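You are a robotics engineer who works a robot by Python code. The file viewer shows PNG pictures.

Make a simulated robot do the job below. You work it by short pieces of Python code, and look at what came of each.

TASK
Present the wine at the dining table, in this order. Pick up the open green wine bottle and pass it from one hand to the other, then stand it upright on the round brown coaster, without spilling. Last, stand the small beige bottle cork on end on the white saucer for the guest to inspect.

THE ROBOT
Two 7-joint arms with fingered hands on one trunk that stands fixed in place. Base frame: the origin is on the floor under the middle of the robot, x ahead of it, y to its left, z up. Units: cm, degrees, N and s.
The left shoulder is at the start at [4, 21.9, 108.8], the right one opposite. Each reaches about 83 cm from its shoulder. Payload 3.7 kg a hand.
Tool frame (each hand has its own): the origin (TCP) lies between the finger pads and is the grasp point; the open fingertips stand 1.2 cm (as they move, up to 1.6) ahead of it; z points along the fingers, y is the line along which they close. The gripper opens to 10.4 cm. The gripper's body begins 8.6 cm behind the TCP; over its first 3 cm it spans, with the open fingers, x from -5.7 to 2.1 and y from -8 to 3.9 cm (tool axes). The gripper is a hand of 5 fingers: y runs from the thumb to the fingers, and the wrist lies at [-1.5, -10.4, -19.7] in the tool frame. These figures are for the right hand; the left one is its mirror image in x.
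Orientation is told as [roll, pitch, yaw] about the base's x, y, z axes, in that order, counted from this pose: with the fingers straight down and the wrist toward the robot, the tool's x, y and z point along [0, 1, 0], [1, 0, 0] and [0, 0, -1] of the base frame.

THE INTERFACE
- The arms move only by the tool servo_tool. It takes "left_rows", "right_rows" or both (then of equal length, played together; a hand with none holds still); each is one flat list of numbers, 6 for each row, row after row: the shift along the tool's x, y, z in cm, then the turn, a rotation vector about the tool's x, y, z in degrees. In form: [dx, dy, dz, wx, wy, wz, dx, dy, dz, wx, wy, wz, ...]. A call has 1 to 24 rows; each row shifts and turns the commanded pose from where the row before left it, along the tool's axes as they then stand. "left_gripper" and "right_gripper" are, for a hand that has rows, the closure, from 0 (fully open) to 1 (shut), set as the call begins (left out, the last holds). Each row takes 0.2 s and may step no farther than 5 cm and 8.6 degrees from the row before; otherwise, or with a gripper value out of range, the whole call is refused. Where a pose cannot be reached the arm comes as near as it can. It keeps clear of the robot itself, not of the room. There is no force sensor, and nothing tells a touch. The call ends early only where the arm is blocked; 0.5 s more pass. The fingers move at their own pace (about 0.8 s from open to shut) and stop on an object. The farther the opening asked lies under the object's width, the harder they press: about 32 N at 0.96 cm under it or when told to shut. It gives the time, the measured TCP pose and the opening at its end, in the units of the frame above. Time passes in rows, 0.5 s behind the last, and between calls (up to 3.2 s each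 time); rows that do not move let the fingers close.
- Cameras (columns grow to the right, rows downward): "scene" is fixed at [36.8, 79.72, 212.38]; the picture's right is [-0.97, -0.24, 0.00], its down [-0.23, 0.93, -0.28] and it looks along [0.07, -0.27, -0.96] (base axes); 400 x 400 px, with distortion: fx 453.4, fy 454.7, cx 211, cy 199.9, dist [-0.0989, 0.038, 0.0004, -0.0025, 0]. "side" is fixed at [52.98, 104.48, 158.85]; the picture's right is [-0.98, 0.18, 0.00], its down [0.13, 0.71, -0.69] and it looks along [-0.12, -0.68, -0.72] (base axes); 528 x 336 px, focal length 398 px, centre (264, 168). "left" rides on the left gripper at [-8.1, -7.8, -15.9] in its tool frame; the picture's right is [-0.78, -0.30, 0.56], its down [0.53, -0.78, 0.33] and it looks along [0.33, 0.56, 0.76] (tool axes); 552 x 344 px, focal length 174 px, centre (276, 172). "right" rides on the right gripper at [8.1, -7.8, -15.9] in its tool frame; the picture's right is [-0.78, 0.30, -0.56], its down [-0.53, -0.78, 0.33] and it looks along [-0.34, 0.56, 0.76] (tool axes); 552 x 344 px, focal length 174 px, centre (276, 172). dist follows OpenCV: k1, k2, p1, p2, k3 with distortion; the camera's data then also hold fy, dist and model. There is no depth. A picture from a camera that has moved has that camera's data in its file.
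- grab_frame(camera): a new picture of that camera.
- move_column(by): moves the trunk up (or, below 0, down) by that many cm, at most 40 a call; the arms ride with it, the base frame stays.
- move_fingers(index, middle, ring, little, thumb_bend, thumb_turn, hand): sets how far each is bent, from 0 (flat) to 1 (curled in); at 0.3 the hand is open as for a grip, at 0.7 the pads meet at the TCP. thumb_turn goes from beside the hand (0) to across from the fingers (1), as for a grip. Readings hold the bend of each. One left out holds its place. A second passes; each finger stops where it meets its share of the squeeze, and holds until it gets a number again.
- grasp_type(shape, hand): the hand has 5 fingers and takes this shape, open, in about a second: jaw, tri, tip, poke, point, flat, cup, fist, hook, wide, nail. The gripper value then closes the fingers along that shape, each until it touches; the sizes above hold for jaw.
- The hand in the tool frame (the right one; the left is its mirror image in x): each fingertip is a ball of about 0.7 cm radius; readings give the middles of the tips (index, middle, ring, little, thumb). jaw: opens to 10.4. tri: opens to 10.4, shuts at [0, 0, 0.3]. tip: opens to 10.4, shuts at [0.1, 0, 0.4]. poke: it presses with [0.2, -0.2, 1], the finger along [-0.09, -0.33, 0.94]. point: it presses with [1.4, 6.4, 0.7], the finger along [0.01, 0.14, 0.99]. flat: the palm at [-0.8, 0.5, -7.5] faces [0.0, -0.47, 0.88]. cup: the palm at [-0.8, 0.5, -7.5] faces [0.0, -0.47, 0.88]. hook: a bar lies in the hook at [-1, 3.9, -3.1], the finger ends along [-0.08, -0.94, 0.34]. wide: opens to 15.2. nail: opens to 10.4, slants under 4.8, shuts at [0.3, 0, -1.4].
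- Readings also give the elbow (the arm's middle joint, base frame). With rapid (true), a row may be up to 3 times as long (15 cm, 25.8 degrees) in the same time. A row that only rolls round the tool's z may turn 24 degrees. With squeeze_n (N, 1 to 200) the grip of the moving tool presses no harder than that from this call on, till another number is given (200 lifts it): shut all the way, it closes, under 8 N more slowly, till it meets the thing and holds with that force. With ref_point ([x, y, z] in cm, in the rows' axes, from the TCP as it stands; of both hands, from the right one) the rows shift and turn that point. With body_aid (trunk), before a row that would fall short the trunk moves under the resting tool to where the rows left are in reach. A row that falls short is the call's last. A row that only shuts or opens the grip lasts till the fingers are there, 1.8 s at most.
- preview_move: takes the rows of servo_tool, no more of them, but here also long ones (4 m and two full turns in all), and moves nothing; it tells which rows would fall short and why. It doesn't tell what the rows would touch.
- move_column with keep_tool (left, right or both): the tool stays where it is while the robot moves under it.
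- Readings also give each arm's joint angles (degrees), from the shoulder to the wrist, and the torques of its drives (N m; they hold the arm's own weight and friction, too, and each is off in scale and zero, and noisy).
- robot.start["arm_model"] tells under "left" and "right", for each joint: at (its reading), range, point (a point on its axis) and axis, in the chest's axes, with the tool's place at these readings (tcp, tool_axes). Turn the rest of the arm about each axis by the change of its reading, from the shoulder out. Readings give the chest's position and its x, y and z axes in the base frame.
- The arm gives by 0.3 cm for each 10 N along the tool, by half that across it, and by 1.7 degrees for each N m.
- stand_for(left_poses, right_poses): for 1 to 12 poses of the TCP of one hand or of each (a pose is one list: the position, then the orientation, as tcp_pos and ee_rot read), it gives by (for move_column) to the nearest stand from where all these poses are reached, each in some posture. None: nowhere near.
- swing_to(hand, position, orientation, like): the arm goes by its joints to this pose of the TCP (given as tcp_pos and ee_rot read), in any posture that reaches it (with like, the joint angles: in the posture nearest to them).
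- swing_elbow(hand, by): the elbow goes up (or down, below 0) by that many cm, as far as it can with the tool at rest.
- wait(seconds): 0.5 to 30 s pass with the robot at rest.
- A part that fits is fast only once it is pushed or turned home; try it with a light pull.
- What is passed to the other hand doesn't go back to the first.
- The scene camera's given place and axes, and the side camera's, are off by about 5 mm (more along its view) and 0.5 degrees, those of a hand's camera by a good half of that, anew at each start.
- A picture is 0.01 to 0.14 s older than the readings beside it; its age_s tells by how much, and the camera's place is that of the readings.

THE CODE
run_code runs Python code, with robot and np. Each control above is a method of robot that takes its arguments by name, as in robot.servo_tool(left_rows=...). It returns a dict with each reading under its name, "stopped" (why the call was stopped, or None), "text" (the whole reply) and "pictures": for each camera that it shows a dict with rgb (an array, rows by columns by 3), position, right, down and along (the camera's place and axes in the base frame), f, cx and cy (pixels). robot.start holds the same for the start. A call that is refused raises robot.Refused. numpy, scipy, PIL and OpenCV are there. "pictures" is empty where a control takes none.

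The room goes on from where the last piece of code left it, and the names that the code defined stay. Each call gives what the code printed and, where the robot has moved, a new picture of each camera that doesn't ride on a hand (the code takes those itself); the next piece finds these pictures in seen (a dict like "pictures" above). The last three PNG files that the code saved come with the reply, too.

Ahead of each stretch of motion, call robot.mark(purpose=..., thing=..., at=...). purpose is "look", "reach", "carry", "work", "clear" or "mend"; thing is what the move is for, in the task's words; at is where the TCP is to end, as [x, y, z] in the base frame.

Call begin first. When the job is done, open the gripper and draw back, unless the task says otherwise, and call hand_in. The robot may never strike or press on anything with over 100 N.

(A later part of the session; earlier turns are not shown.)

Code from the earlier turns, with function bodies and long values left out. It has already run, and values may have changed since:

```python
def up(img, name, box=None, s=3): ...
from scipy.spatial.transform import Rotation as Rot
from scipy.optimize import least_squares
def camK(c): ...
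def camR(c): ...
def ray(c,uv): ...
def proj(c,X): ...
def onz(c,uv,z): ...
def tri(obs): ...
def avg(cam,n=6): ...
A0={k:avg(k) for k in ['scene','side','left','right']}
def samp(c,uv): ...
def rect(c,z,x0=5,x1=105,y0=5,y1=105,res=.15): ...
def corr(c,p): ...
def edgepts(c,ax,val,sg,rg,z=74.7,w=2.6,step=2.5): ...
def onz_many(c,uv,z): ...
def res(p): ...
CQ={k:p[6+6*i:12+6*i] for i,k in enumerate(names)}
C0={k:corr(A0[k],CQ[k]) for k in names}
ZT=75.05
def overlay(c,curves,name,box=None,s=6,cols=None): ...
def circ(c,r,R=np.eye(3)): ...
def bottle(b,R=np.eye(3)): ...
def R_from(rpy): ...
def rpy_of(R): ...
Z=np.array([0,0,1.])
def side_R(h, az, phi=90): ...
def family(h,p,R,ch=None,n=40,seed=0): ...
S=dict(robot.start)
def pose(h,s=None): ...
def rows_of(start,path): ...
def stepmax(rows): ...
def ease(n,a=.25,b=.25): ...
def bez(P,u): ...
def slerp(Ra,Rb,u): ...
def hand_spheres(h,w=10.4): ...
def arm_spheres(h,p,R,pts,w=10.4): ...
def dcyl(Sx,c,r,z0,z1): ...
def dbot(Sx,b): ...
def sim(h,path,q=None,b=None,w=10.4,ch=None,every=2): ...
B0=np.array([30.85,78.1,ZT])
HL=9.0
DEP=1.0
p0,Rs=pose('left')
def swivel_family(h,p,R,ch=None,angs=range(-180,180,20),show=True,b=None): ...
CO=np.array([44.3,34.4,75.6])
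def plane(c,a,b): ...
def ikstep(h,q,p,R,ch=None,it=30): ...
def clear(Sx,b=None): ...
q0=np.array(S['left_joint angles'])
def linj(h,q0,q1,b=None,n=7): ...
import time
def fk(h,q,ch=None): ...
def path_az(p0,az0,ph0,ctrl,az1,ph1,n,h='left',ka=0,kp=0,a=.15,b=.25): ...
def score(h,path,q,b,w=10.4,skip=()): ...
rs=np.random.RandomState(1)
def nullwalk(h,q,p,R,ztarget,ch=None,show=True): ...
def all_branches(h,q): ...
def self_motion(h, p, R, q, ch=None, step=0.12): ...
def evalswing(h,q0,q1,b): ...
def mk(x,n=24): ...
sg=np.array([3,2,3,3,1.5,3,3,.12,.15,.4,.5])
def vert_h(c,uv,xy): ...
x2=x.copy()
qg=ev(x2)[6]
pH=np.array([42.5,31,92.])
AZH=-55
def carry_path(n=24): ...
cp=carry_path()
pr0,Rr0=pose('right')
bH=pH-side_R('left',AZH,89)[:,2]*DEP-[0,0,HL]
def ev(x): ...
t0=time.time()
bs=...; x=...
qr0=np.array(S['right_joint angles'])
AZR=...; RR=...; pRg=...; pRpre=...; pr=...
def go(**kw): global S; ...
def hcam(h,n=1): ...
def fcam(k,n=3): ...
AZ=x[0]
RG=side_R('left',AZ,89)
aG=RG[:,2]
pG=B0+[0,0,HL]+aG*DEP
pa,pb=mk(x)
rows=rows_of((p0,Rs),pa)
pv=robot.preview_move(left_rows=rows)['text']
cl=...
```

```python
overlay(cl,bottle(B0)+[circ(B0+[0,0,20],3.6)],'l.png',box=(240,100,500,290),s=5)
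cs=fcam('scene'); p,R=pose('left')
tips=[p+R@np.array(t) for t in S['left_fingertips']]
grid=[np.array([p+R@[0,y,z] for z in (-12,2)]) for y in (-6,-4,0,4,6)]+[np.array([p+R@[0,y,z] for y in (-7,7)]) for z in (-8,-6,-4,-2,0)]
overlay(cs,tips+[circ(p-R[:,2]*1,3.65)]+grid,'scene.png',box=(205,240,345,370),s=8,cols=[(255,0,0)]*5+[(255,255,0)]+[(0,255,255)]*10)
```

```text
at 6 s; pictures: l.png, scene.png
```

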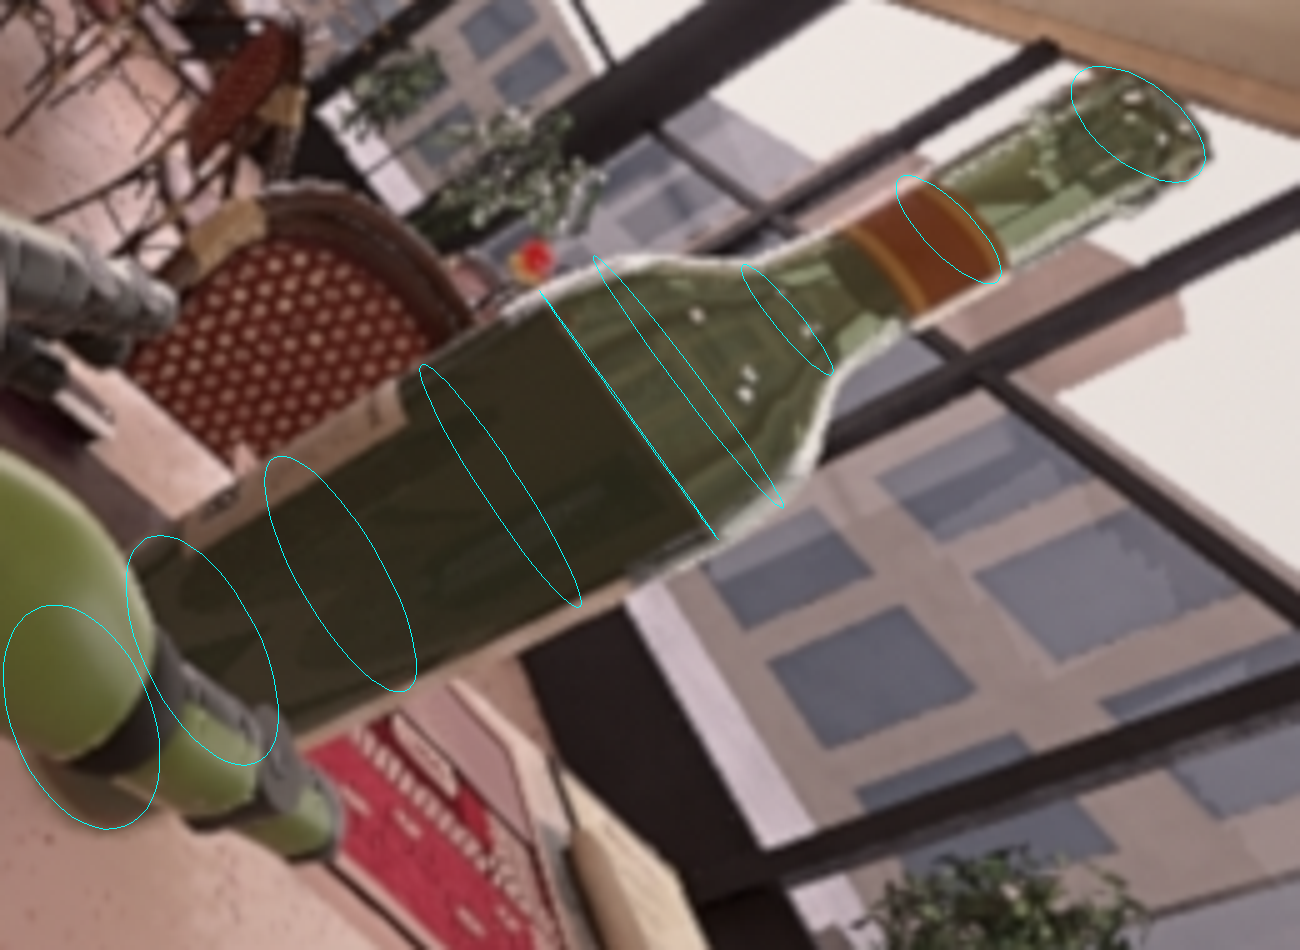

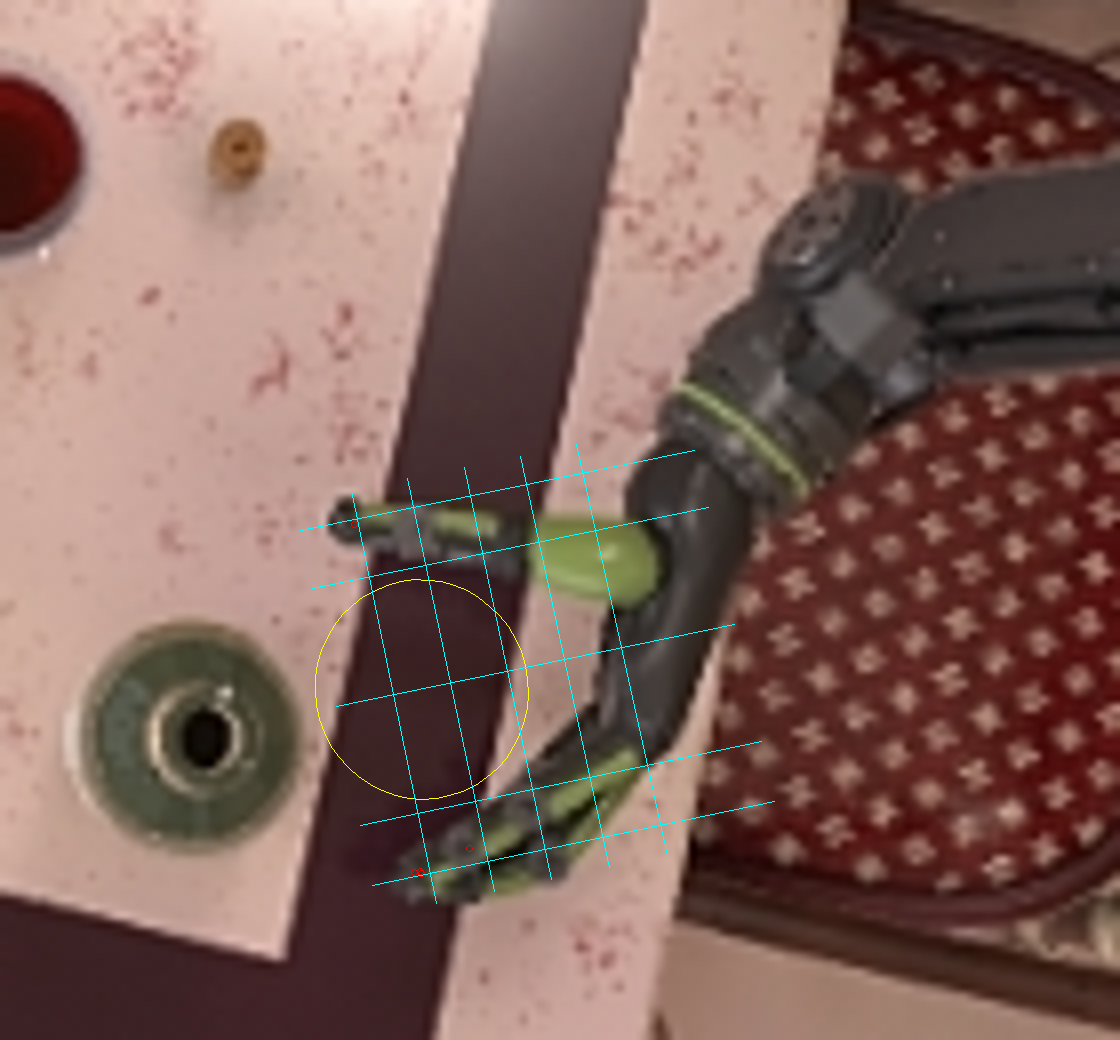

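```python
B0=np.array([30.9,78.02,ZT]); DEP=.7
BP=[(0,3.72),(5,3.72),(10,3.72),(15,3.72),(19.5,3.72),(22.7,1.6),(26,1.45),(29.6,1.45)]
RG=side_R('left',AZ,89.3); pG=B0+[0,0,HL]+RG[:,2]*DEP
p,R=pose('left')
path=[(p+(pG-p)*u,slerp(R,RG,u)) for u in ease(7,.3,.45)]
go(left_rows=rows_of((p,R),path),left_gripper=0)
go(left_rows=[0]*6,left_gripper=1)
cl=hcam('left',2); overlay(cl,bottle(B0),'l.png',s=2.5)
cs=fcam('scene'); overlay(cs,[circ(B0+[0,0,29.6],1.45),circ(B0+[0,0,19.5],3.72)],'scene.png',box=(190,260,320,370),s=8)
```

```text
t: 7.7
left_tcp_pos: [31.72, 78.43, 84.12]
left_ee_rot: [-89.7, 0.2, 114.3]
left_width: 10.39
left_shape: jaw
left_bend: [0.3, 0.3, 0.3, 0.3, 0.3, 0.97]
left_fingertips: [[-0.57, 5.91, 0.33], [1.11, 5.91, 0.44], [2.8, 6.0, 0.1], [4.27, 5.66, -1.89], [-0.01, -5.83, 0.13]]
left_joint angles: [70.0, 92.9, -129.3, 82.9, 151.6, 67.4, 66.9]
left_joint torques: [5.24, 6.06, 4.62, -2.06, -0.38, 1.22, -0.1]
left_elbow: [3.29, 53.78, 107.81]
right_tcp_pos: [42.4, 5.21, 102.35]
right_ee_rot: [-0.1, 0.1, -0.1]
right_width: 10.37
right_shape: jaw
right_bend: [0.3, 0.3, 0.3, 0.3, 0.3, 0.97]
right_fingertips: [[0.63, 5.79, 0.29], [-1.12, 5.91, 0.42], [-2.77, 5.85, 0.03], [-4.31, 5.72, -1.97], [-0.01, -5.91, 0.18]]
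right_joint angles: [108.6, 10.6, -83.1, 106.4, -106.5, 98.1, -86.4]
right_joint torques: [13.34, 2.35, 6.06, -1.43, -0.9, -0.03, -0.06]
right_elbow: [33.99, -25.59, 119.18]
left joints allow a turn about the tool's z of: [90.0, -160.0]
trunk travel left (down, up): [-32.5, 14.6]
chest position: [0.23, 0.35, 108.82]
chest axes: [[1.0, 0.0, -0.0007], [0.0, 1.0, -0.0028], [0.0007, 0.0028, 1.0]]
t: 9.4
left_tcp_pos: [31.5, 78.29, 84.21]
left_ee_rot: [-89.6, -0.1, 114.3]
left_width: 6.5
left_shape: jaw
left_bend: [0.46, 0.46, 0.45, 0.45, 0.44, 0.99]
left_fingertips: [[-0.6, 3.8, 0.44], [1.07, 3.92, 0.41], [2.71, 4.11, 0.03], [4.15, 4.09, -1.15], [-0.01, -4.18, 0.24]]
left_joint angles: [70.0, 93.0, -129.3, 82.9, 151.5, 67.4, 66.7]
left_joint torques: [4.74, 4.66, 4.76, -0.97, -0.68, 1.2, 0.24]
left_elbow: [3.29, 53.78, 107.81]
right_tcp_pos: [42.37, 5.26, 102.36]
right_ee_rot: [-0.1, 0.1, 0.0]
right_width: 10.37
right_shape: jaw
right_bend: [0.3, 0.3, 0.3, 0.3, 0.3, 0.97]
right_fingertips: [[0.63, 5.79, 0.29], [-1.12, 5.91, 0.42], [-2.77, 5.85, 0.03], [-4.31, 5.72, -1.97], [-0.01, -5.91, 0.18]]
right_joint angles: [108.6, 10.7, -83.1, 106.4, -106.5, 98.1, -86.4]
right_joint torques: [13.31, 2.76, 6.14, -1.15, -0.84, -0.06, -0.11]
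right_elbow: [33.99, -25.59, 119.18]
left joints allow a turn about the tool's z of: [90.0, -160.0]
trunk travel left (down, up): [-32.5, 14.6]
chest position: [0.2, 0.4, 108.81]
chest axes: [[1.0, 0.0002, -0.0005], [-0.0002, 1.0, -0.0032], [0.0005, 0.0032, 1.0]]
at 9 s; pictures: scene, side, l.png, scene.png
```

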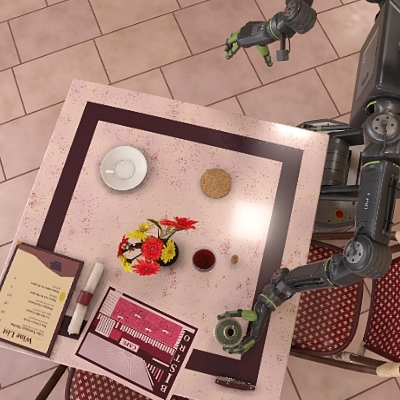

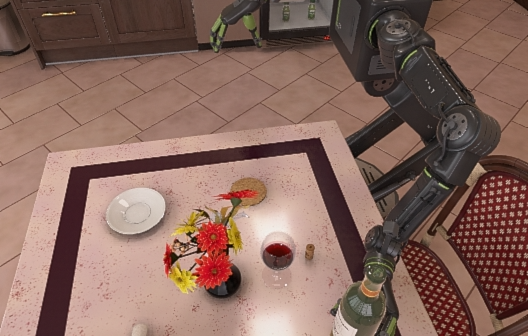

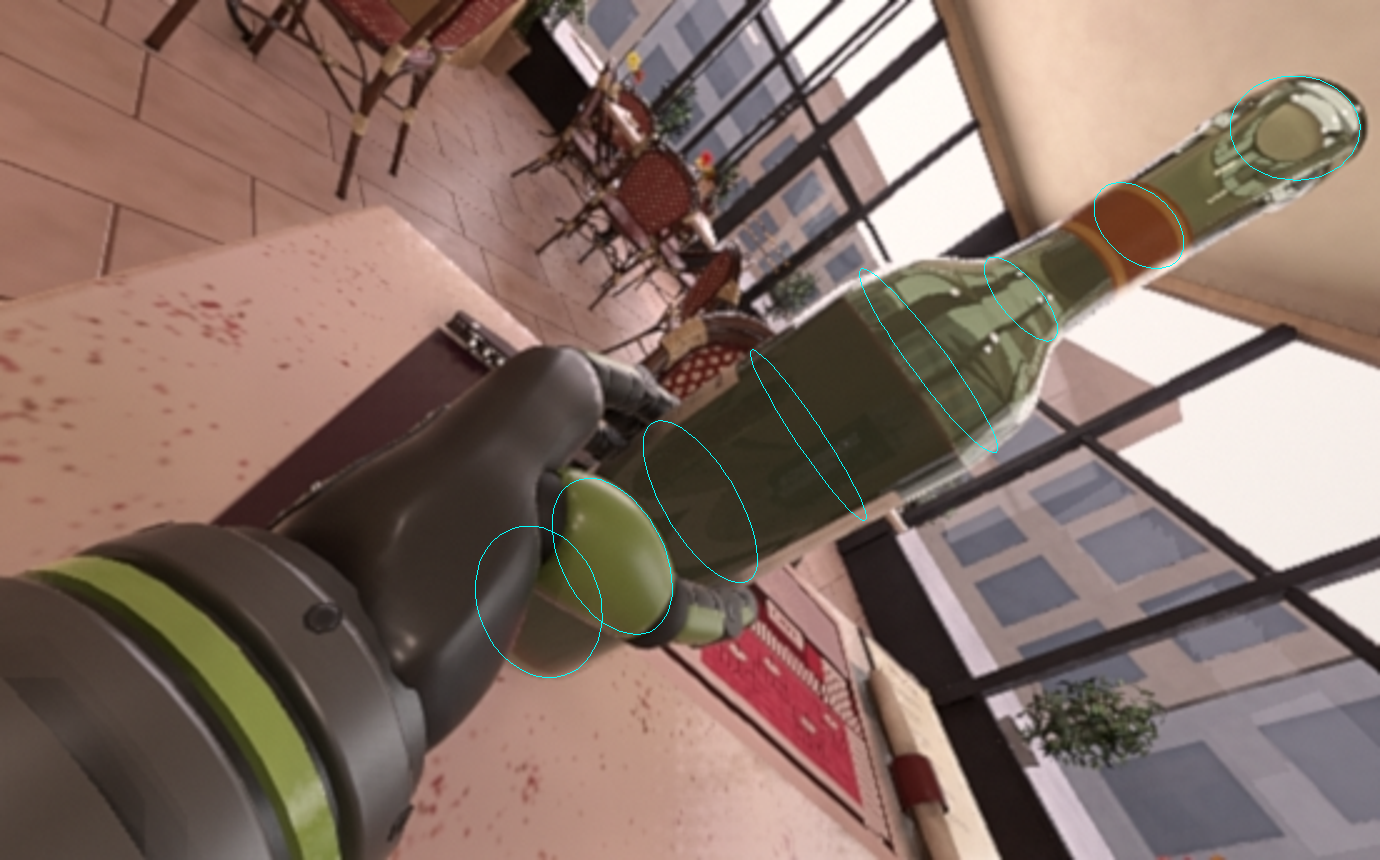

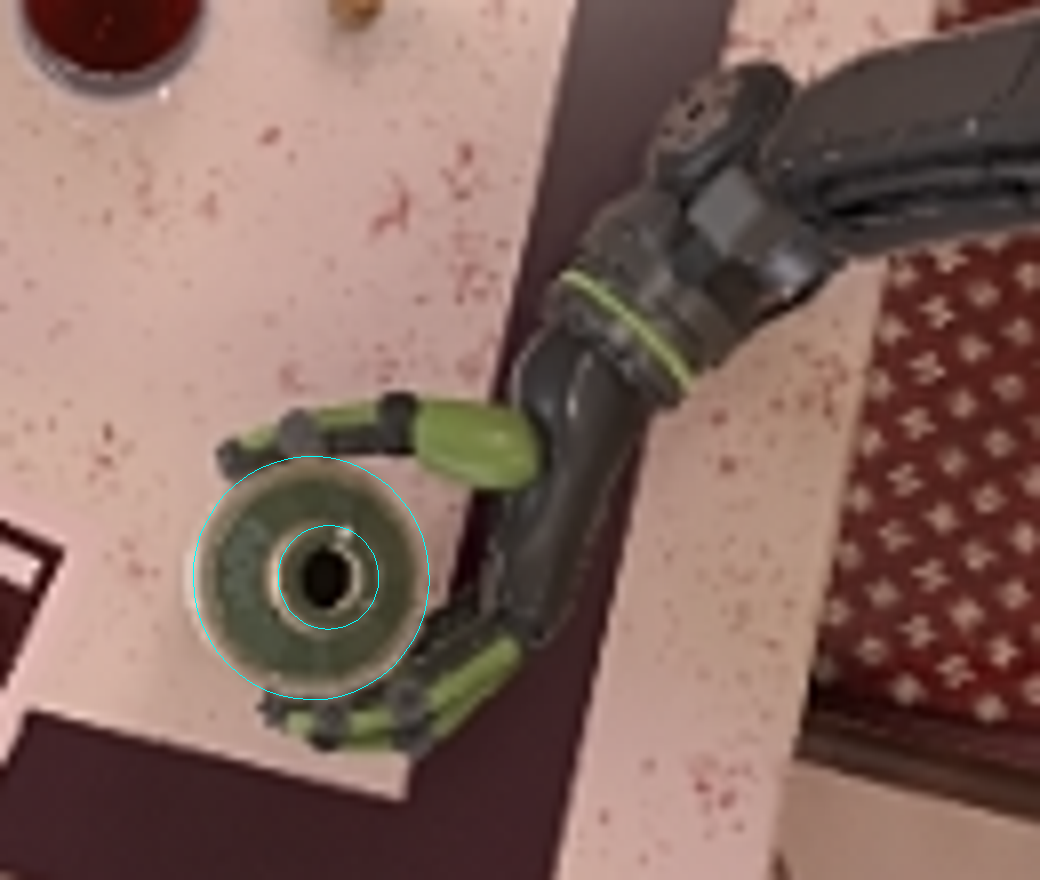

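```python
p,R=pose('left'); bL=R.T@(B0-p); RbL=R.T@np.eye(3); print(bL)
robot.mark(purpose='carry',thing='open green wine bottle',at=[42.5,30.0,92.0])
path=[(p+Z*5*u,R) for u in ease(7,.5,.3)]
go(left_rows=rows_of((p,R),path))
p,R=pose('left')
cl=hcam('left',2); overlay(cl,bottle(p+R@bL,R@RbL),'l.png',s=2.5)
cs=fcam('scene'); cd=fcam('side'); bb=bottle(p+R@bL,R@RbL)
overlay(cs,[bb[4],bb[-1]],'scene.png',box=(190,260,320,370),s=6)
overlay(cd,bb,'side.png',box=(310,210,450,336),s=6)
```

```text
[ 9.16 -0.02 -0.59]
t: 11.4
left_tcp_pos: [31.67, 78.38, 89.11]
left_ee_rot: [-89.9, 0.2, 114.3]
left_width: 5.29
left_shape: jaw
left_bend: [0.47, 0.46, 0.45, 0.45, 0.53, 1.0]
left_fingertips: [[-0.63, 3.66, 0.34], [1.19, 3.86, 0.38], [2.78, 4.11, 0.15], [4.35, 4.23, -1.25], [0.07, -3.82, 0.27]]
left_joint angles: [72.6, 102.2, -120.1, 90.6, 150.0, 62.2, 55.9]
left_joint torques: [6.57, 7.49, 11.16, -2.48, -1.35, 3.28, 0.2]
left_elbow: [-1.24, 53.2, 109.41]
right_tcp_pos: [42.36, 5.18, 102.24]
right_ee_rot: [-0.1, 0.1, 0.0]
right_width: 10.37
right_shape: jaw
right_bend: [0.3, 0.3, 0.3, 0.3, 0.3, 0.97]
right_fingertips: [[0.63, 5.79, 0.29], [-1.12, 5.91, 0.42], [-2.77, 5.85, 0.03], [-4.31, 5.72, -1.97], [-0.01, -5.91, 0.18]]
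right_joint angles: [108.6, 10.8, -83.0, 106.6, -106.5, 98.1, -86.5]
right_joint torques: [13.44, 2.35, 6.05, -1.4, -0.89, -0.06, -0.11]
right_elbow: [33.85, -25.76, 119.11]
left joints allow a turn about the tool's z of: [120.0, -20.0]
trunk travel left (down, up): [-32.5, 14.6]
chest position: [0.1, 0.55, 108.68]
chest axes: [[1.0, 0.0, -0.0012], [0.0, 1.0, -0.0046], [0.0012, 0.0046, 1.0]]
at 11 s; pictures: scene, side, l.png, scene.png, side.png
```

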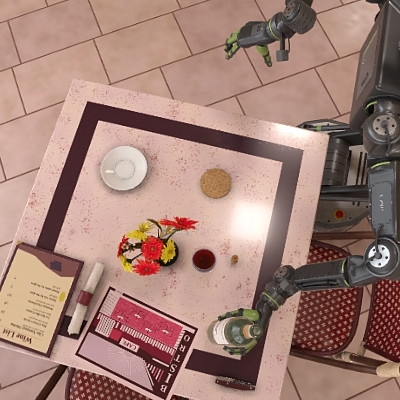

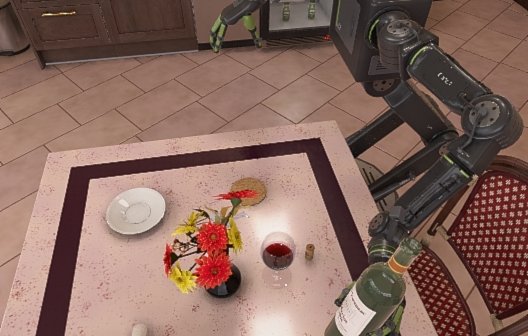

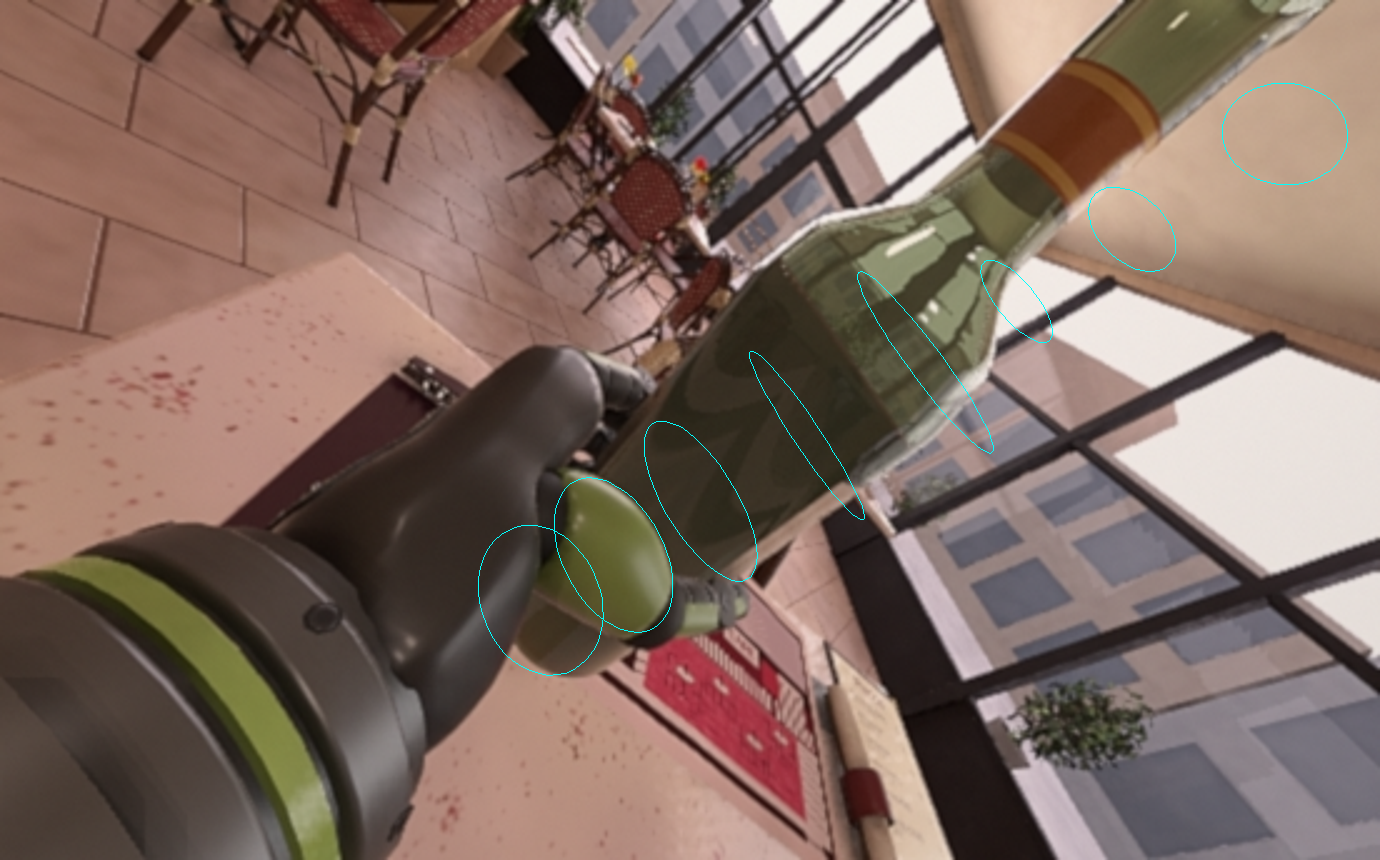

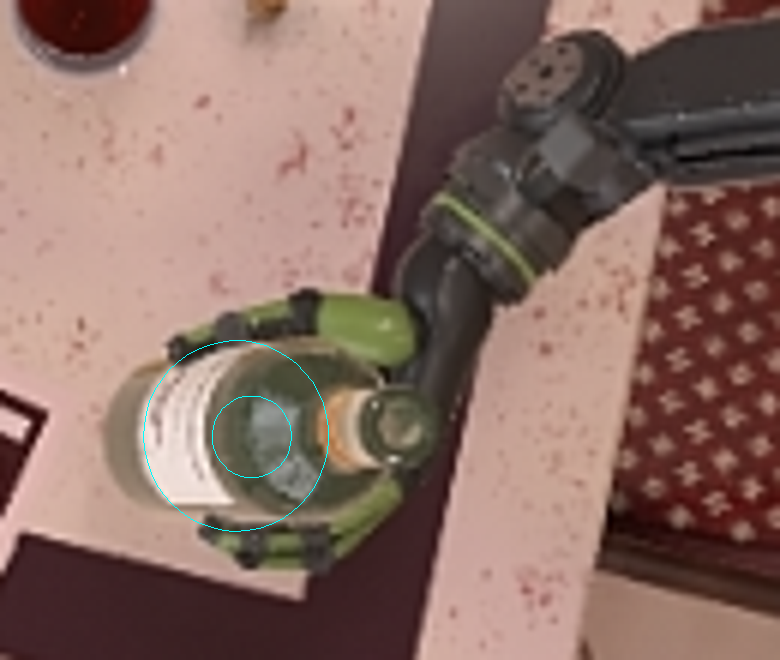

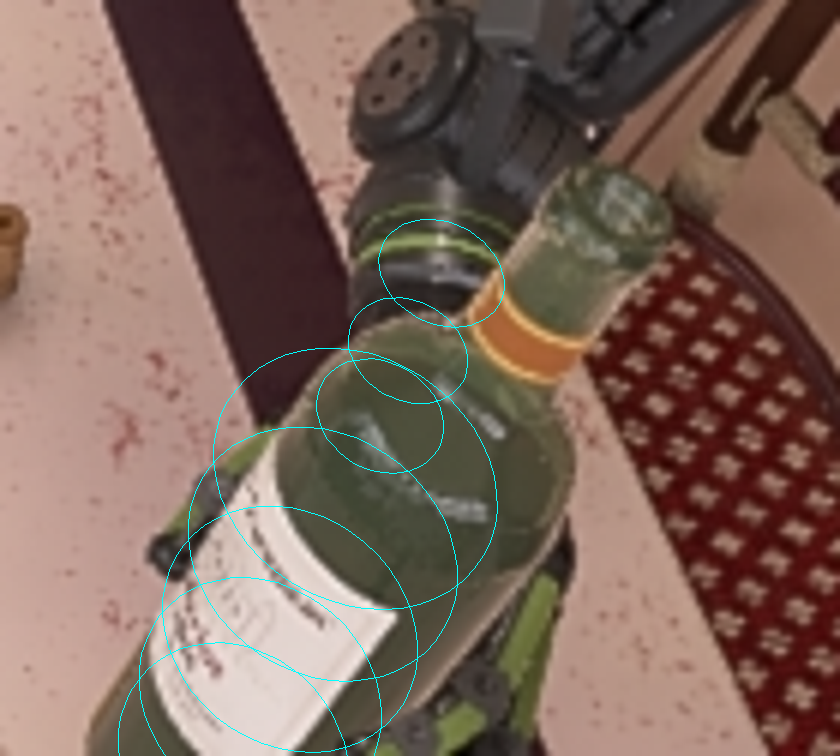

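```python
print(tri([(cs,(190+400/6,260+428/6)),(cd,(310+612/6,210+208/6))]))
BPF=np.array([(0,3.4),(.5,3.72),(19.3,3.72),(20.3,3.55),(21.3,2.95),(22.3,2.1),(23.2,1.62),(24,1.5),(28,1.42),(28.3,1.55),(29.3,1.55),(29.6,1.35)])
hs=np.unique(np.r_[BPF[:,0],np.linspace(0,29.6,90)]); rr_=np.interp(hs,BPF[:,0],BPF[:,1])
def sil_dist(c,uv,b,ax):
    o,v=ray(c,uv); Cc=b+hs[:,None]*ax
    # nearest approach of the ray to each disc
    t=np.linspace(0,1,1)
    s0=((Cc-o)@v).mean(); ss=s0+np.linspace(-22,22,900); X=o+ss[:,None]*v-b
    h=X@ax; r=np.linalg.norm(X-h[:,None]*ax,axis=1)
    dr=r-np.interp(h,hs,rr_); dh=np.maximum(-h,h-29.6)
    d=np.where((dr>0)&(dh>0),np.hypot(dr,dh),np.maximum(dr,dh)); return d.min()
def axis_of(a): v=np.array([a[0],a[1],1.]); return v/np.linalg.norm(v)
def Rax(ax):
    w=np.cross(Z,ax); s=np.linalg.norm(w); return Rot.from_rotvec(w/max(s,1e-9)*np.arcsin(s)).as_matrix()
def fit_bottle(pts,b,a=(0,0),tops=()):
    def f(x):
        ax=axis_of(x[3:]); out=[sil_dist(c,uv,x[:3],ax) for c,uv in pts]
        for c,uv,h in tops:
            o,v=ray(c,uv); d=x[:3]+ax*h-o; out+=list(d-v*(d@v))
        return np.array(out)
    s=least_squares(f,np.r_[b,a],diff_step=None,x_scale=[1,1,1,.05,.05],loss='soft_l1',f_scale=.2); print(s.fun.round(2)); return s.x[:3],axis_of(s.x[3:])
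pts=[(cl,np.array(u)/2.5) for u in [(700,335),(770,255),(830,213),(1010,120),(1090,35),(760,583),(850,505),(950,420),(1130,175),(1250,75),(560,676),(525,660)]]
pts+=[(cd,np.array(u)/6+[310,210]) for u in [(90,725),(160,615),(265,455),(330,355),(440,700),(550,545),(575,460),(480,290),(600,330),(590,165),(672,225)]]
pts+=[(cs,np.array(u)/6+[190,260]) for u in [(104,432),(125,375),(130,490),(280,340),(290,528),(438,428),(400,388),(400,468)]]
b1,ax1=fit_bottle(pts,B0+[2,0,5],(-.2,-.05)); print(b1,ax1,np.degrees(np.arccos(ax1[2])))
p,R=pose('left'); print('in tool',R.T@(b1-p),R.T@ax1)
bb=bottle(b1,Rax(ax1)); overlay(cl,bb,'l.png',s=2.5); overlay(cs,bb,'scene.png',box=(190,260,320,370),s=6); overlay(cd,bb,'side.png',box=(310,210,450,336),s=6)
```

```text
(array([ 25.59,  76.58, 108.42]), [array([0., 0.]), array([-0., -0.])])
[ 0.   -0.07 -0.1  -0.16 -0.06  0.66  0.23 -0.11  0.09  0.14  0.02  0.14 -0.1  -0.22 -0.2  -0.13  0.41  0.03 -0.05 -0.12  0.03  0.06  0.24  0.1   0.13 -0.08
 -0.02  0.15  0.19 -0.04 -0.13]
[32.67 78.42 79.71] [-0.24 -0.06  0.97] 14.087863453847858
in tool [ 9.4  -0.34  0.94] [-0.97  0.04 -0.24]
at 11 s; pictures: l.png, scene.png, side.png
```

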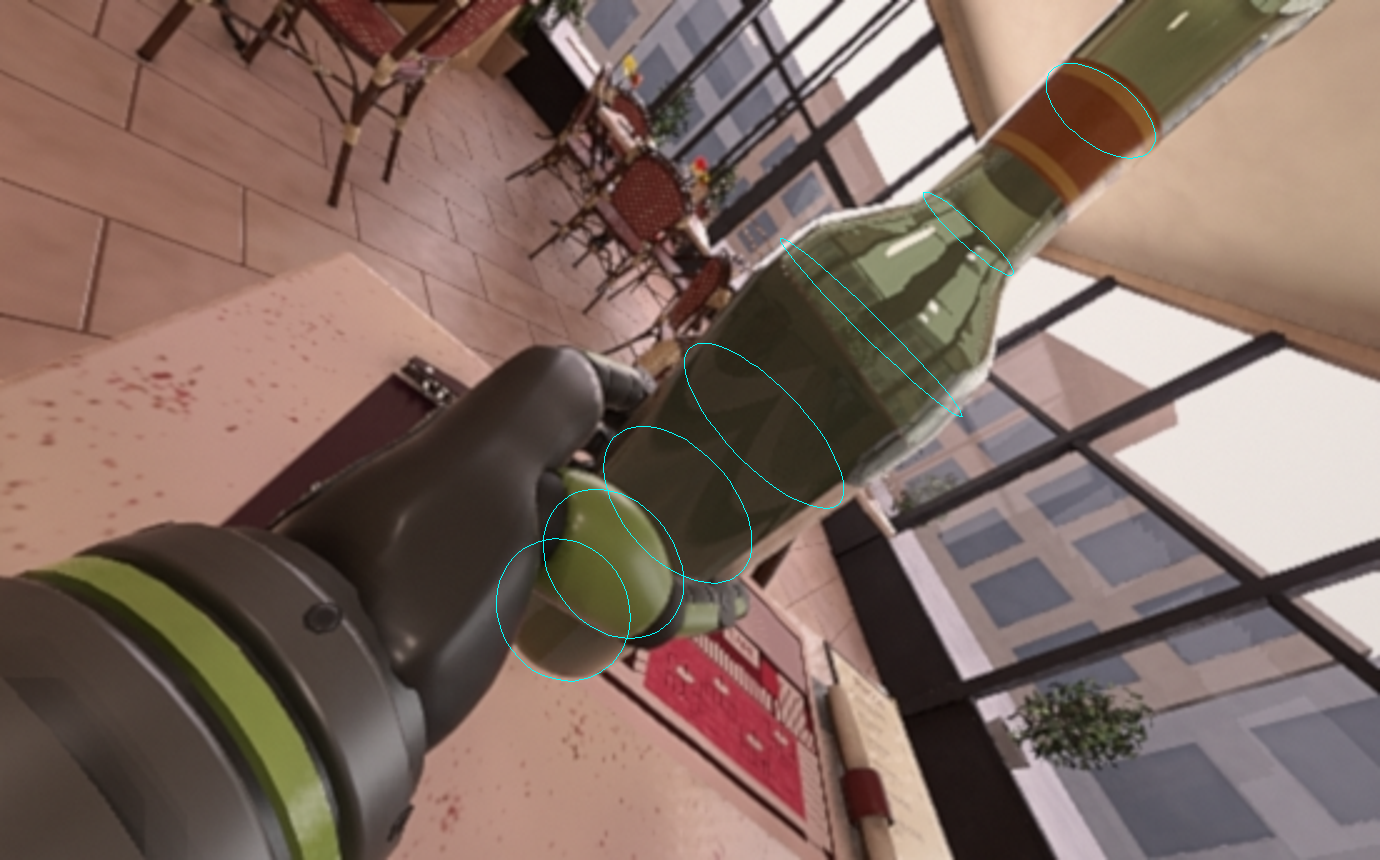

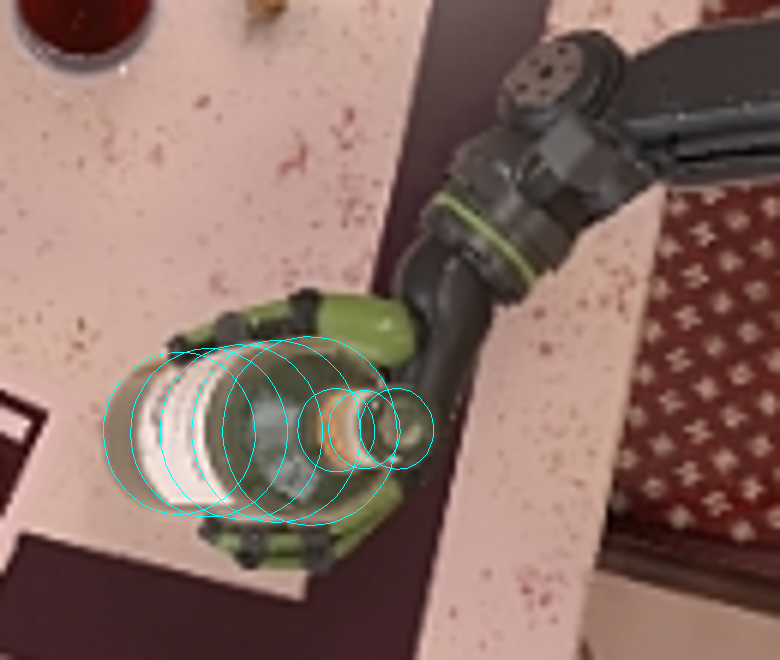

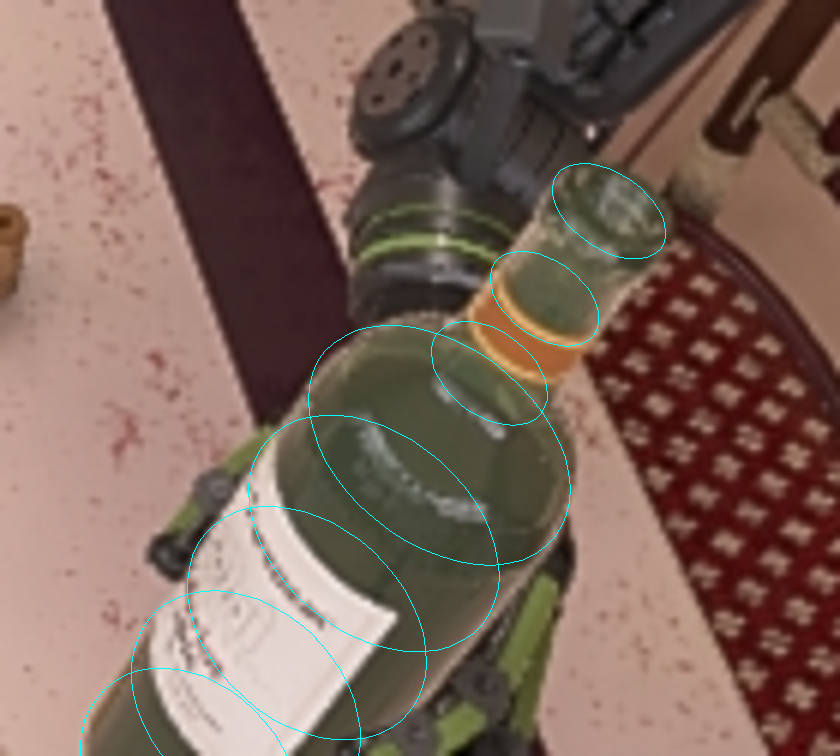

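```python
g=robot.grab_frame(camera='left'); print(g['text'][:600])
c2=hcam('left',2); print(np.abs(c2['rgb']-cl['rgb']).mean())
overlay(c2,bb,'l.png',s=2)
bL=R.T@(b1-p); axL=R.T@ax1
def upright_R(h,az,axT):
    Rb=side_R(h,az,90); v=Rb@axT; return Rax(v/np.linalg.norm(v)).T@Rb
print(rpy_of(upright_R('left',AZ,axL)))
AZH=-58; bH=np.array([42,30.,82.5])
RH=upright_R('left',AZH,axL); pH=bH-RH@bL
def carry_path(n=24):
    out=[]
    for u in ease(n,.25,.25):
        pp=bez([p,p+[0,0,12],[29,64,101],[29,42,99],pH],u)
        v=np.clip((u-.04)/.86,0,1); v=v*(2-v)*.5+.5*v*v*(3-2*v); az=AZ+(AZH-AZ)*v
        w=np.clip(u/.2,0,1); Ru=upright_R('left',az,axL); Rt=Rot.from_euler('z',az-AZ,degrees=True).as_matrix()@R
        out.append((pp,slerp(Rt,Ru,w)))
    return out
cp=carry_path(); print(stepmax(rows_of((p,R),cp)))
qh=sim('left',cp,w=7.3,every=2)
print(robot.preview_move(left_rows=rows_of((p,R),cp))['text'])
for pp,RR in cp[::3]:
    b=pp+RR@bL; a=RR@axL; Sx=np.array([[*(b+a*h),3.75] for h in (3,8,13,18)]+[[*(b+a*27),1.6]]); print(b.round(1),clear(Sx))
```

```text
taken
2.6983897525558924
[-76.02  -2.21 114.26]
(np.float64(4.09), np.float64(7.08))
0 [31.7 78.4 89.3] [  73.  102. -120.   90.  150.   62.   56.] el [ -1.  54. 109.] wr [18. 61. 88.] 0.0 {'table': 7.5, 'glass': 11.5, 'flow': 14.8, 'cork': 11.5, 'chair': 24.0}
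2 [31.6 78.2 91. ] [  73.  106. -115.   94.  152.   58.   48.] el [ -3.  53. 110.] wr [18. 61. 91.] 0.0 {'table': 10.0, 'glass': 11.4, 'flow': 14.8, 'cork': 12.9, 'chair': 23.3}
4 [31.5 77.2 93.8] [  71.  114. -107.   97.  150.   44.   41.] el [ -7.  52. 112.] wr [16. 62. 95.] 0.0 {'table': 14.0, 'glass': 10.7, 'flow': 14.8, 'cork': 17.7, 'chair': 22.3}
6 [31.1 74.4 96.6] [  71.  122. -101.  100.  141.   25.   41.] el [-10.  50. 113.] wr [ 12.  63. 100.] 0.0 {'table': 17.2, 'glass': 9.8, 'flow': 14.7, 'cork': 20.1, 'chair': 21.7}
8 [30.7 69.9 98.4] [  96.  130. -105.  101.  116.   -0.   48.] el [-15.  48. 106.] wr [ 10.  63. 101.] 0.0 {'table': 19.0, 'glass': 9.3, 'flow': 14.8, 'cork': 19.6, 'chair': 14.0}
10 [30.6 64.1 99.2] [ 116.  137. -105.  103.  119.  -25.   33.] el [-15.  45.  99.] wr [  8.  62. 102.] 0.0 {'table': 19.7, 'glass': 8.6, 'flow': 12.8, 'cork': 19.1, 'chair': 7.2}
12 [30.9 57.3 99.1] [ 121.  139. -106.  108.  124.  -36.   26.] el [-15.  45.  97.] wr [  9.  61. 102.] 0.0 {'table': 19.7, 'glass': 5.1, 'flow': 10.7, 'cork': 16.0, 'chair': 5.8}
14 [32.  50.  98.3] [ 123.  139. -110.  114.  126.  -39.   23.] el [-15.  44.  96.] wr [ 11.  57. 101.] 0.0 {'table': 18.9, 'glass': 5.1, 'flow': 8.6, 'cork': 14.4, 'chair': 5.4}
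16 [34.1 42.5 96.8] [ 124.  137. -118.  122.  124.  -34.   23.] el [-14.  45.  96.] wr [ 14.  52. 100.] 0.0 {'table': 17.4, 'glass': 7.7, 'flow': 8.8, 'cork': 14.4, 'chair': 5.8}
18 [37.4 35.6 94.8] [ 122.  129. -130.  128.  116.  -18.   28.] el [-11.  48.  98.] wr [18. 47. 98.] 0.0 {'table': 15.4, 'glass': 11.8, 'flow': 10.4, 'cork': 15.7, 'chair': 8.9}
20 [40.5 31.1 93. ] [ 110.  111. -135.  130.  113.    7.   35.] el [ -5.  52. 104.] wr [21. 42. 96.] 0.0 {'table': 13.6, 'glass': 14.8, 'flow': 12.2, 'cork': 17.5, 'chair': 17.8}
22 [42.4 29.1 92. ] [ 105.  102. -136.  130.  119.   17.   31.] el [ -0.  54. 106.] wr [23. 40. 95.] 0.0 {'table': 12.6, 'glass': 16.2, 'flow': 13.1, 'cork': 18.4, 'chair': 22.5}
23 [42.7 28.8 91.9] [ 105.  100. -136.  130.  119.   18.   31.] el [  0.  54. 106.] wr [23. 40. 95.] 0.0 {'table': 12.4, 'glass': 16.4, 'flow': 13.2, 'cork': 18.4, 'chair': 23.0}
every row is in reach
left fingertips at the last pose, as now bent (base frame): [[46.2, 30.3, 92.5], [46.2, 30.8, 90.8], [46.1, 31.5, 89.3], [45.3, 33.0, 88.2], [39.8, 26.6, 91.6]]
[32.6 78.4 79.9] {'table': 4.1, 'glass': 12.7, 'flow': 15.6, 'cork': 17.0, 'chair': 43.6}
[31.7 77.7 82.9] {'table': 7.0, 'glass': 12.5, 'flow': 15.6, 'cork': 17.1, 'chair': 43.9}
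[29.8 74.3 87.3] {'table': 11.5, 'glass': 10.7, 'flow': 15.2, 'cork': 16.2, 'chair': 43.4}
[29.3 67.5 89.5] {'table': 13.7, 'glass': 6.6, 'flow': 13.2, 'cork': 12.9, 'chair': 44.8}
[29.9 58.1 89.7] {'table': 13.9, 'glass': 4.4, 'flow': 11.5, 'cork': 9.7, 'chair': 46.6}
[32.1 47.3 88.3] {'table': 12.5, 'glass': 8.6, 'flow': 10.5, 'cork': 10.7, 'chair': 44.2}
[36.7 36.7 85.4] {'table': 9.6, 'glass': 16.5, 'flow': 13.7, 'cork': 17.4, 'chair': 45.4}
[41. 31. 83.] {'table': 7.2, 'glass': 21.7, 'flow': 16.9, 'cork': 22.8, 'chair': 47.9}
at 11 s; pictures: scene, side, l.png
```

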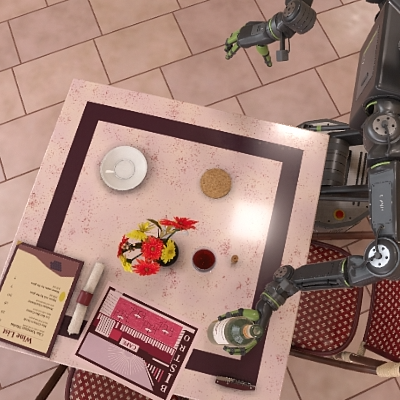

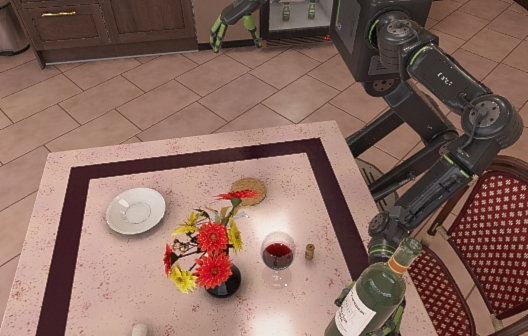

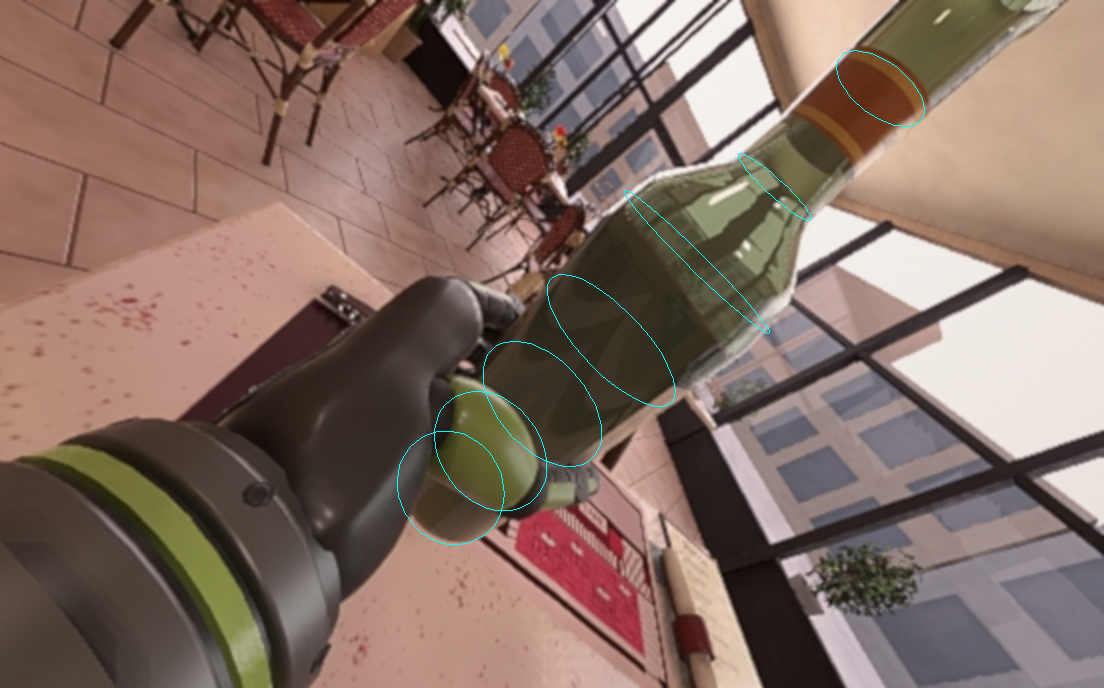

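```python
pA=np.array([30.7,73,99.]); AZA=12
pathA=[]
for u in ease(9,.35,.35):
    az=AZ+(AZA-AZ)*u*u; Rt=Rot.from_euler('z',az-AZ,degrees=True).as_matrix()@R
    pathA.append((bez([p,p+[0,0,7],pA],u),slerp(Rt,upright_R('left',az,axL),min(1,u*1.3))))
qA=sim('left',pathA,w=7.3,every=3)
def pathB_(pA,RA,axL,bL,n=22):
    out=[]; RH=upright_R('left',AZH,axL); pH=bH-RH@bL
    for u in ease(n,.25,.3):
        v=np.clip(u/.9,0,1); v=v*(2-v)*.5+.5*v*v*(3-2*v); az=AZA+(AZH-AZA)*v
        Rt=Rot.from_euler('z',az-AZA,degrees=True).as_matrix()@RA
        out.append((bez([pA,pA+[-1,-12,5],[29,42,104],pH],u),slerp(Rt,upright_R('left',az,axL),min(1,u*3))))
    return out
sim('left',pathB_(*pathA[-1],axL,bL),q=qA,w=7.3,every=3)
rows=rows_of((p,R),pathA); print(stepmax(rows))
pv=robot.preview_move(left_rows=rows)['text']; print(pv)
if pv.startswith('every'):
    go(left_rows=rows)
    p,R=pose('left'); bb=bottle(p+R@bL,Rax(R@axL))
    cl=hcam('left',2); overlay(cl,bb,'l.png',s=2.5)
    cs=fcam('scene'); cd=fcam('side')
    overlay(cs,[bb[4],bb[-1]],'scene.png',box=(190,240,320,350),s=6)
    overlay(cd,bb,'side.png',box=(310,130,450,336),s=5)
```

```text
0 [31.7 78.4 89.5] [  73.  102. -120.   91.  150.   61.   55.] el [ -1.  54. 109.] wr [18. 61. 88.] 0.0 {'table': 7.7, 'glass': 11.5, 'flow': 14.8, 'cork': 11.6, 'chair': 24.0}
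3 [31.5 77.5 94.2] [  72.  112. -106.  100.  158.   51.   35.] el [ -6.  52. 111.] wr [17. 60. 95.] 0.0 {'table': 14.4, 'glass': 10.9, 'flow': 14.6, 'cork': 16.4, 'chair': 22.4}
6 [30.9 74.1 98.3] [ 59. 122. -92. 108. 162.  40.  29.] el [ -9.  50. 117.] wr [ 15.  59. 101.] 0.0 {'table': 18.9, 'glass': 10.0, 'flow': 14.1, 'cork': 21.4, 'chair': 24.8}
8 [30.7 73.  99. ] [ 59. 124. -92. 110. 160.  38.  29.] el [-10.  50. 117.] wr [ 14.  59. 102.] 0.0 {'table': 19.6, 'glass': 9.9, 'flow': 14.1, 'cork': 21.4, 'chair': 24.7}
0 [30.7 72.8 99.1] [ 60. 124. -92. 110. 160.  37.  29.] el [-10.  50. 117.] wr [ 14.  59. 102.] 0.0 {'table': 19.7, 'glass': 9.9, 'flow': 14.1, 'cork': 21.4, 'chair': 24.7}
3 [ 30.4  69.5 100.2] [ 63. 129. -93. 114. 153.  30.  32.] el [-12.  48. 117.] wr [ 12.  58. 103.] 0.0 {'table': 20.8, 'glass': 9.7, 'flow': 14.0, 'cork': 21.1, 'chair': 23.8}
6 [ 30.2  62.1 101.8] [ 79. 137. -96. 119. 136.   9.  36.] el [-17.  45. 113.] wr [  9.  56. 105.] 0.0 {'table': 22.4, 'glass': 9.9, 'flow': 13.6, 'cork': 20.6, 'chair': 18.8}
9 [ 30.8  53.5 102. ] [ 99. 140. -99. 122. 132. -16.  30.] el [-19.  44. 105.] wr [  9.  55. 105.] 0.0 {'table': 22.6, 'glass': 7.7, 'flow': 10.5, 'cork': 18.3, 'chair': 11.7}
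12 [ 32.9  44.6 100.5] [ 107.  136. -106.  126.  133.  -24.   23.] el [-17.  46. 102.] wr [ 12.  52. 103.] 0.0 {'table': 21.1, 'glass': 8.1, 'flow': 9.5, 'cork': 17.4, 'chair': 9.4}
15 [36.8 36.1 97.1] [ 110.  126. -120.  130.  130.  -13.   21.] el [-12.  49. 102.] wr [ 17.  47. 100.] 0.0 {'table': 17.6, 'glass': 11.9, 'flow': 10.4, 'cork': 17.2, 'chair': 11.9}
18 [41.  30.6 93.4] [ 112.  110. -136.  131.  128.    7.   21.] el [ -4.  52. 104.] wr [22. 42. 96.] 0.0 {'table': 13.9, 'glass': 15.2, 'flow': 12.5, 'cork': 18.2, 'chair': 18.1}
21 [42.7 28.8 91.9] [ 117.  104. -146.  130.  126.   15.   23.] el [ -1.  53. 104.] wr [23. 40. 95.] 0.0 {'table': 12.4, 'glass': 16.4, 'flow': 13.2, 'cork': 18.4, 'chair': 21.2}
(np.float64(2.01), np.float64(4.19))
every row is in reach
left fingertips at the last pose, as now bent (base frame): [[30.4, 76.6, 99.8], [30.0, 76.8, 98.0], [29.2, 76.9, 96.6], [27.6, 76.7, 95.4], [31.7, 69.2, 98.8]]
t: 14.5
left_tcp_pos: [30.63, 72.8, 99.12]
left_ee_rot: [-75.5, -2.2, 101.8]
left_width: 5.33
left_shape: jaw
left_bend: [0.47, 0.46, 0.45, 0.47, 0.55, 1.0]
left_fingertips: [[-0.52, 3.77, 0.4], [1.18, 3.75, 0.44], [2.79, 3.92, 0.12], [4.29, 3.86, -1.2], [0.07, -3.82, 0.27]]
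left_joint angles: [51.1, 124.8, -87.9, 110.9, 158.8, 39.4, 35.2]
left_joint torques: [2.91, 13.89, 12.89, -3.49, -1.09, 3.07, 0.24]
left_elbow: [-8.99, 48.99, 119.18]
right_tcp_pos: [42.36, 5.19, 102.24]
right_ee_rot: [-0.1, 0.1, 0.0]
right_width: 10.37
right_shape: jaw
right_bend: [0.3, 0.3, 0.3, 0.3, 0.3, 0.97]
right_fingertips: [[0.63, 5.79, 0.29], [-1.12, 5.91, 0.42], [-2.77, 5.85, 0.03], [-4.31, 5.72, -1.97], [-0.01, -5.91, 0.18]]
right_joint angles: [108.6, 10.7, -83.0, 106.4, -106.4, 98.1, -86.5]
right_joint torques: [13.25, 2.39, 6.18, -1.47, -0.87, -0.03, -0.09]
right_elbow: [33.99, -25.94, 119.26]
left joints allow a turn about the tool's z of: [360.0, -160.0]
trunk travel left (down, up): [-32.5, 14.6]
chest position: [-0.05, 0.47, 108.83]
chest axes: [[1.0, 0.0, -0.0008], [0.0, 1.0, -0.0042], [0.0008, 0.0042, 1.0]]
at 14 s; pictures: scene, side, l.png, scene.png, side.png
```

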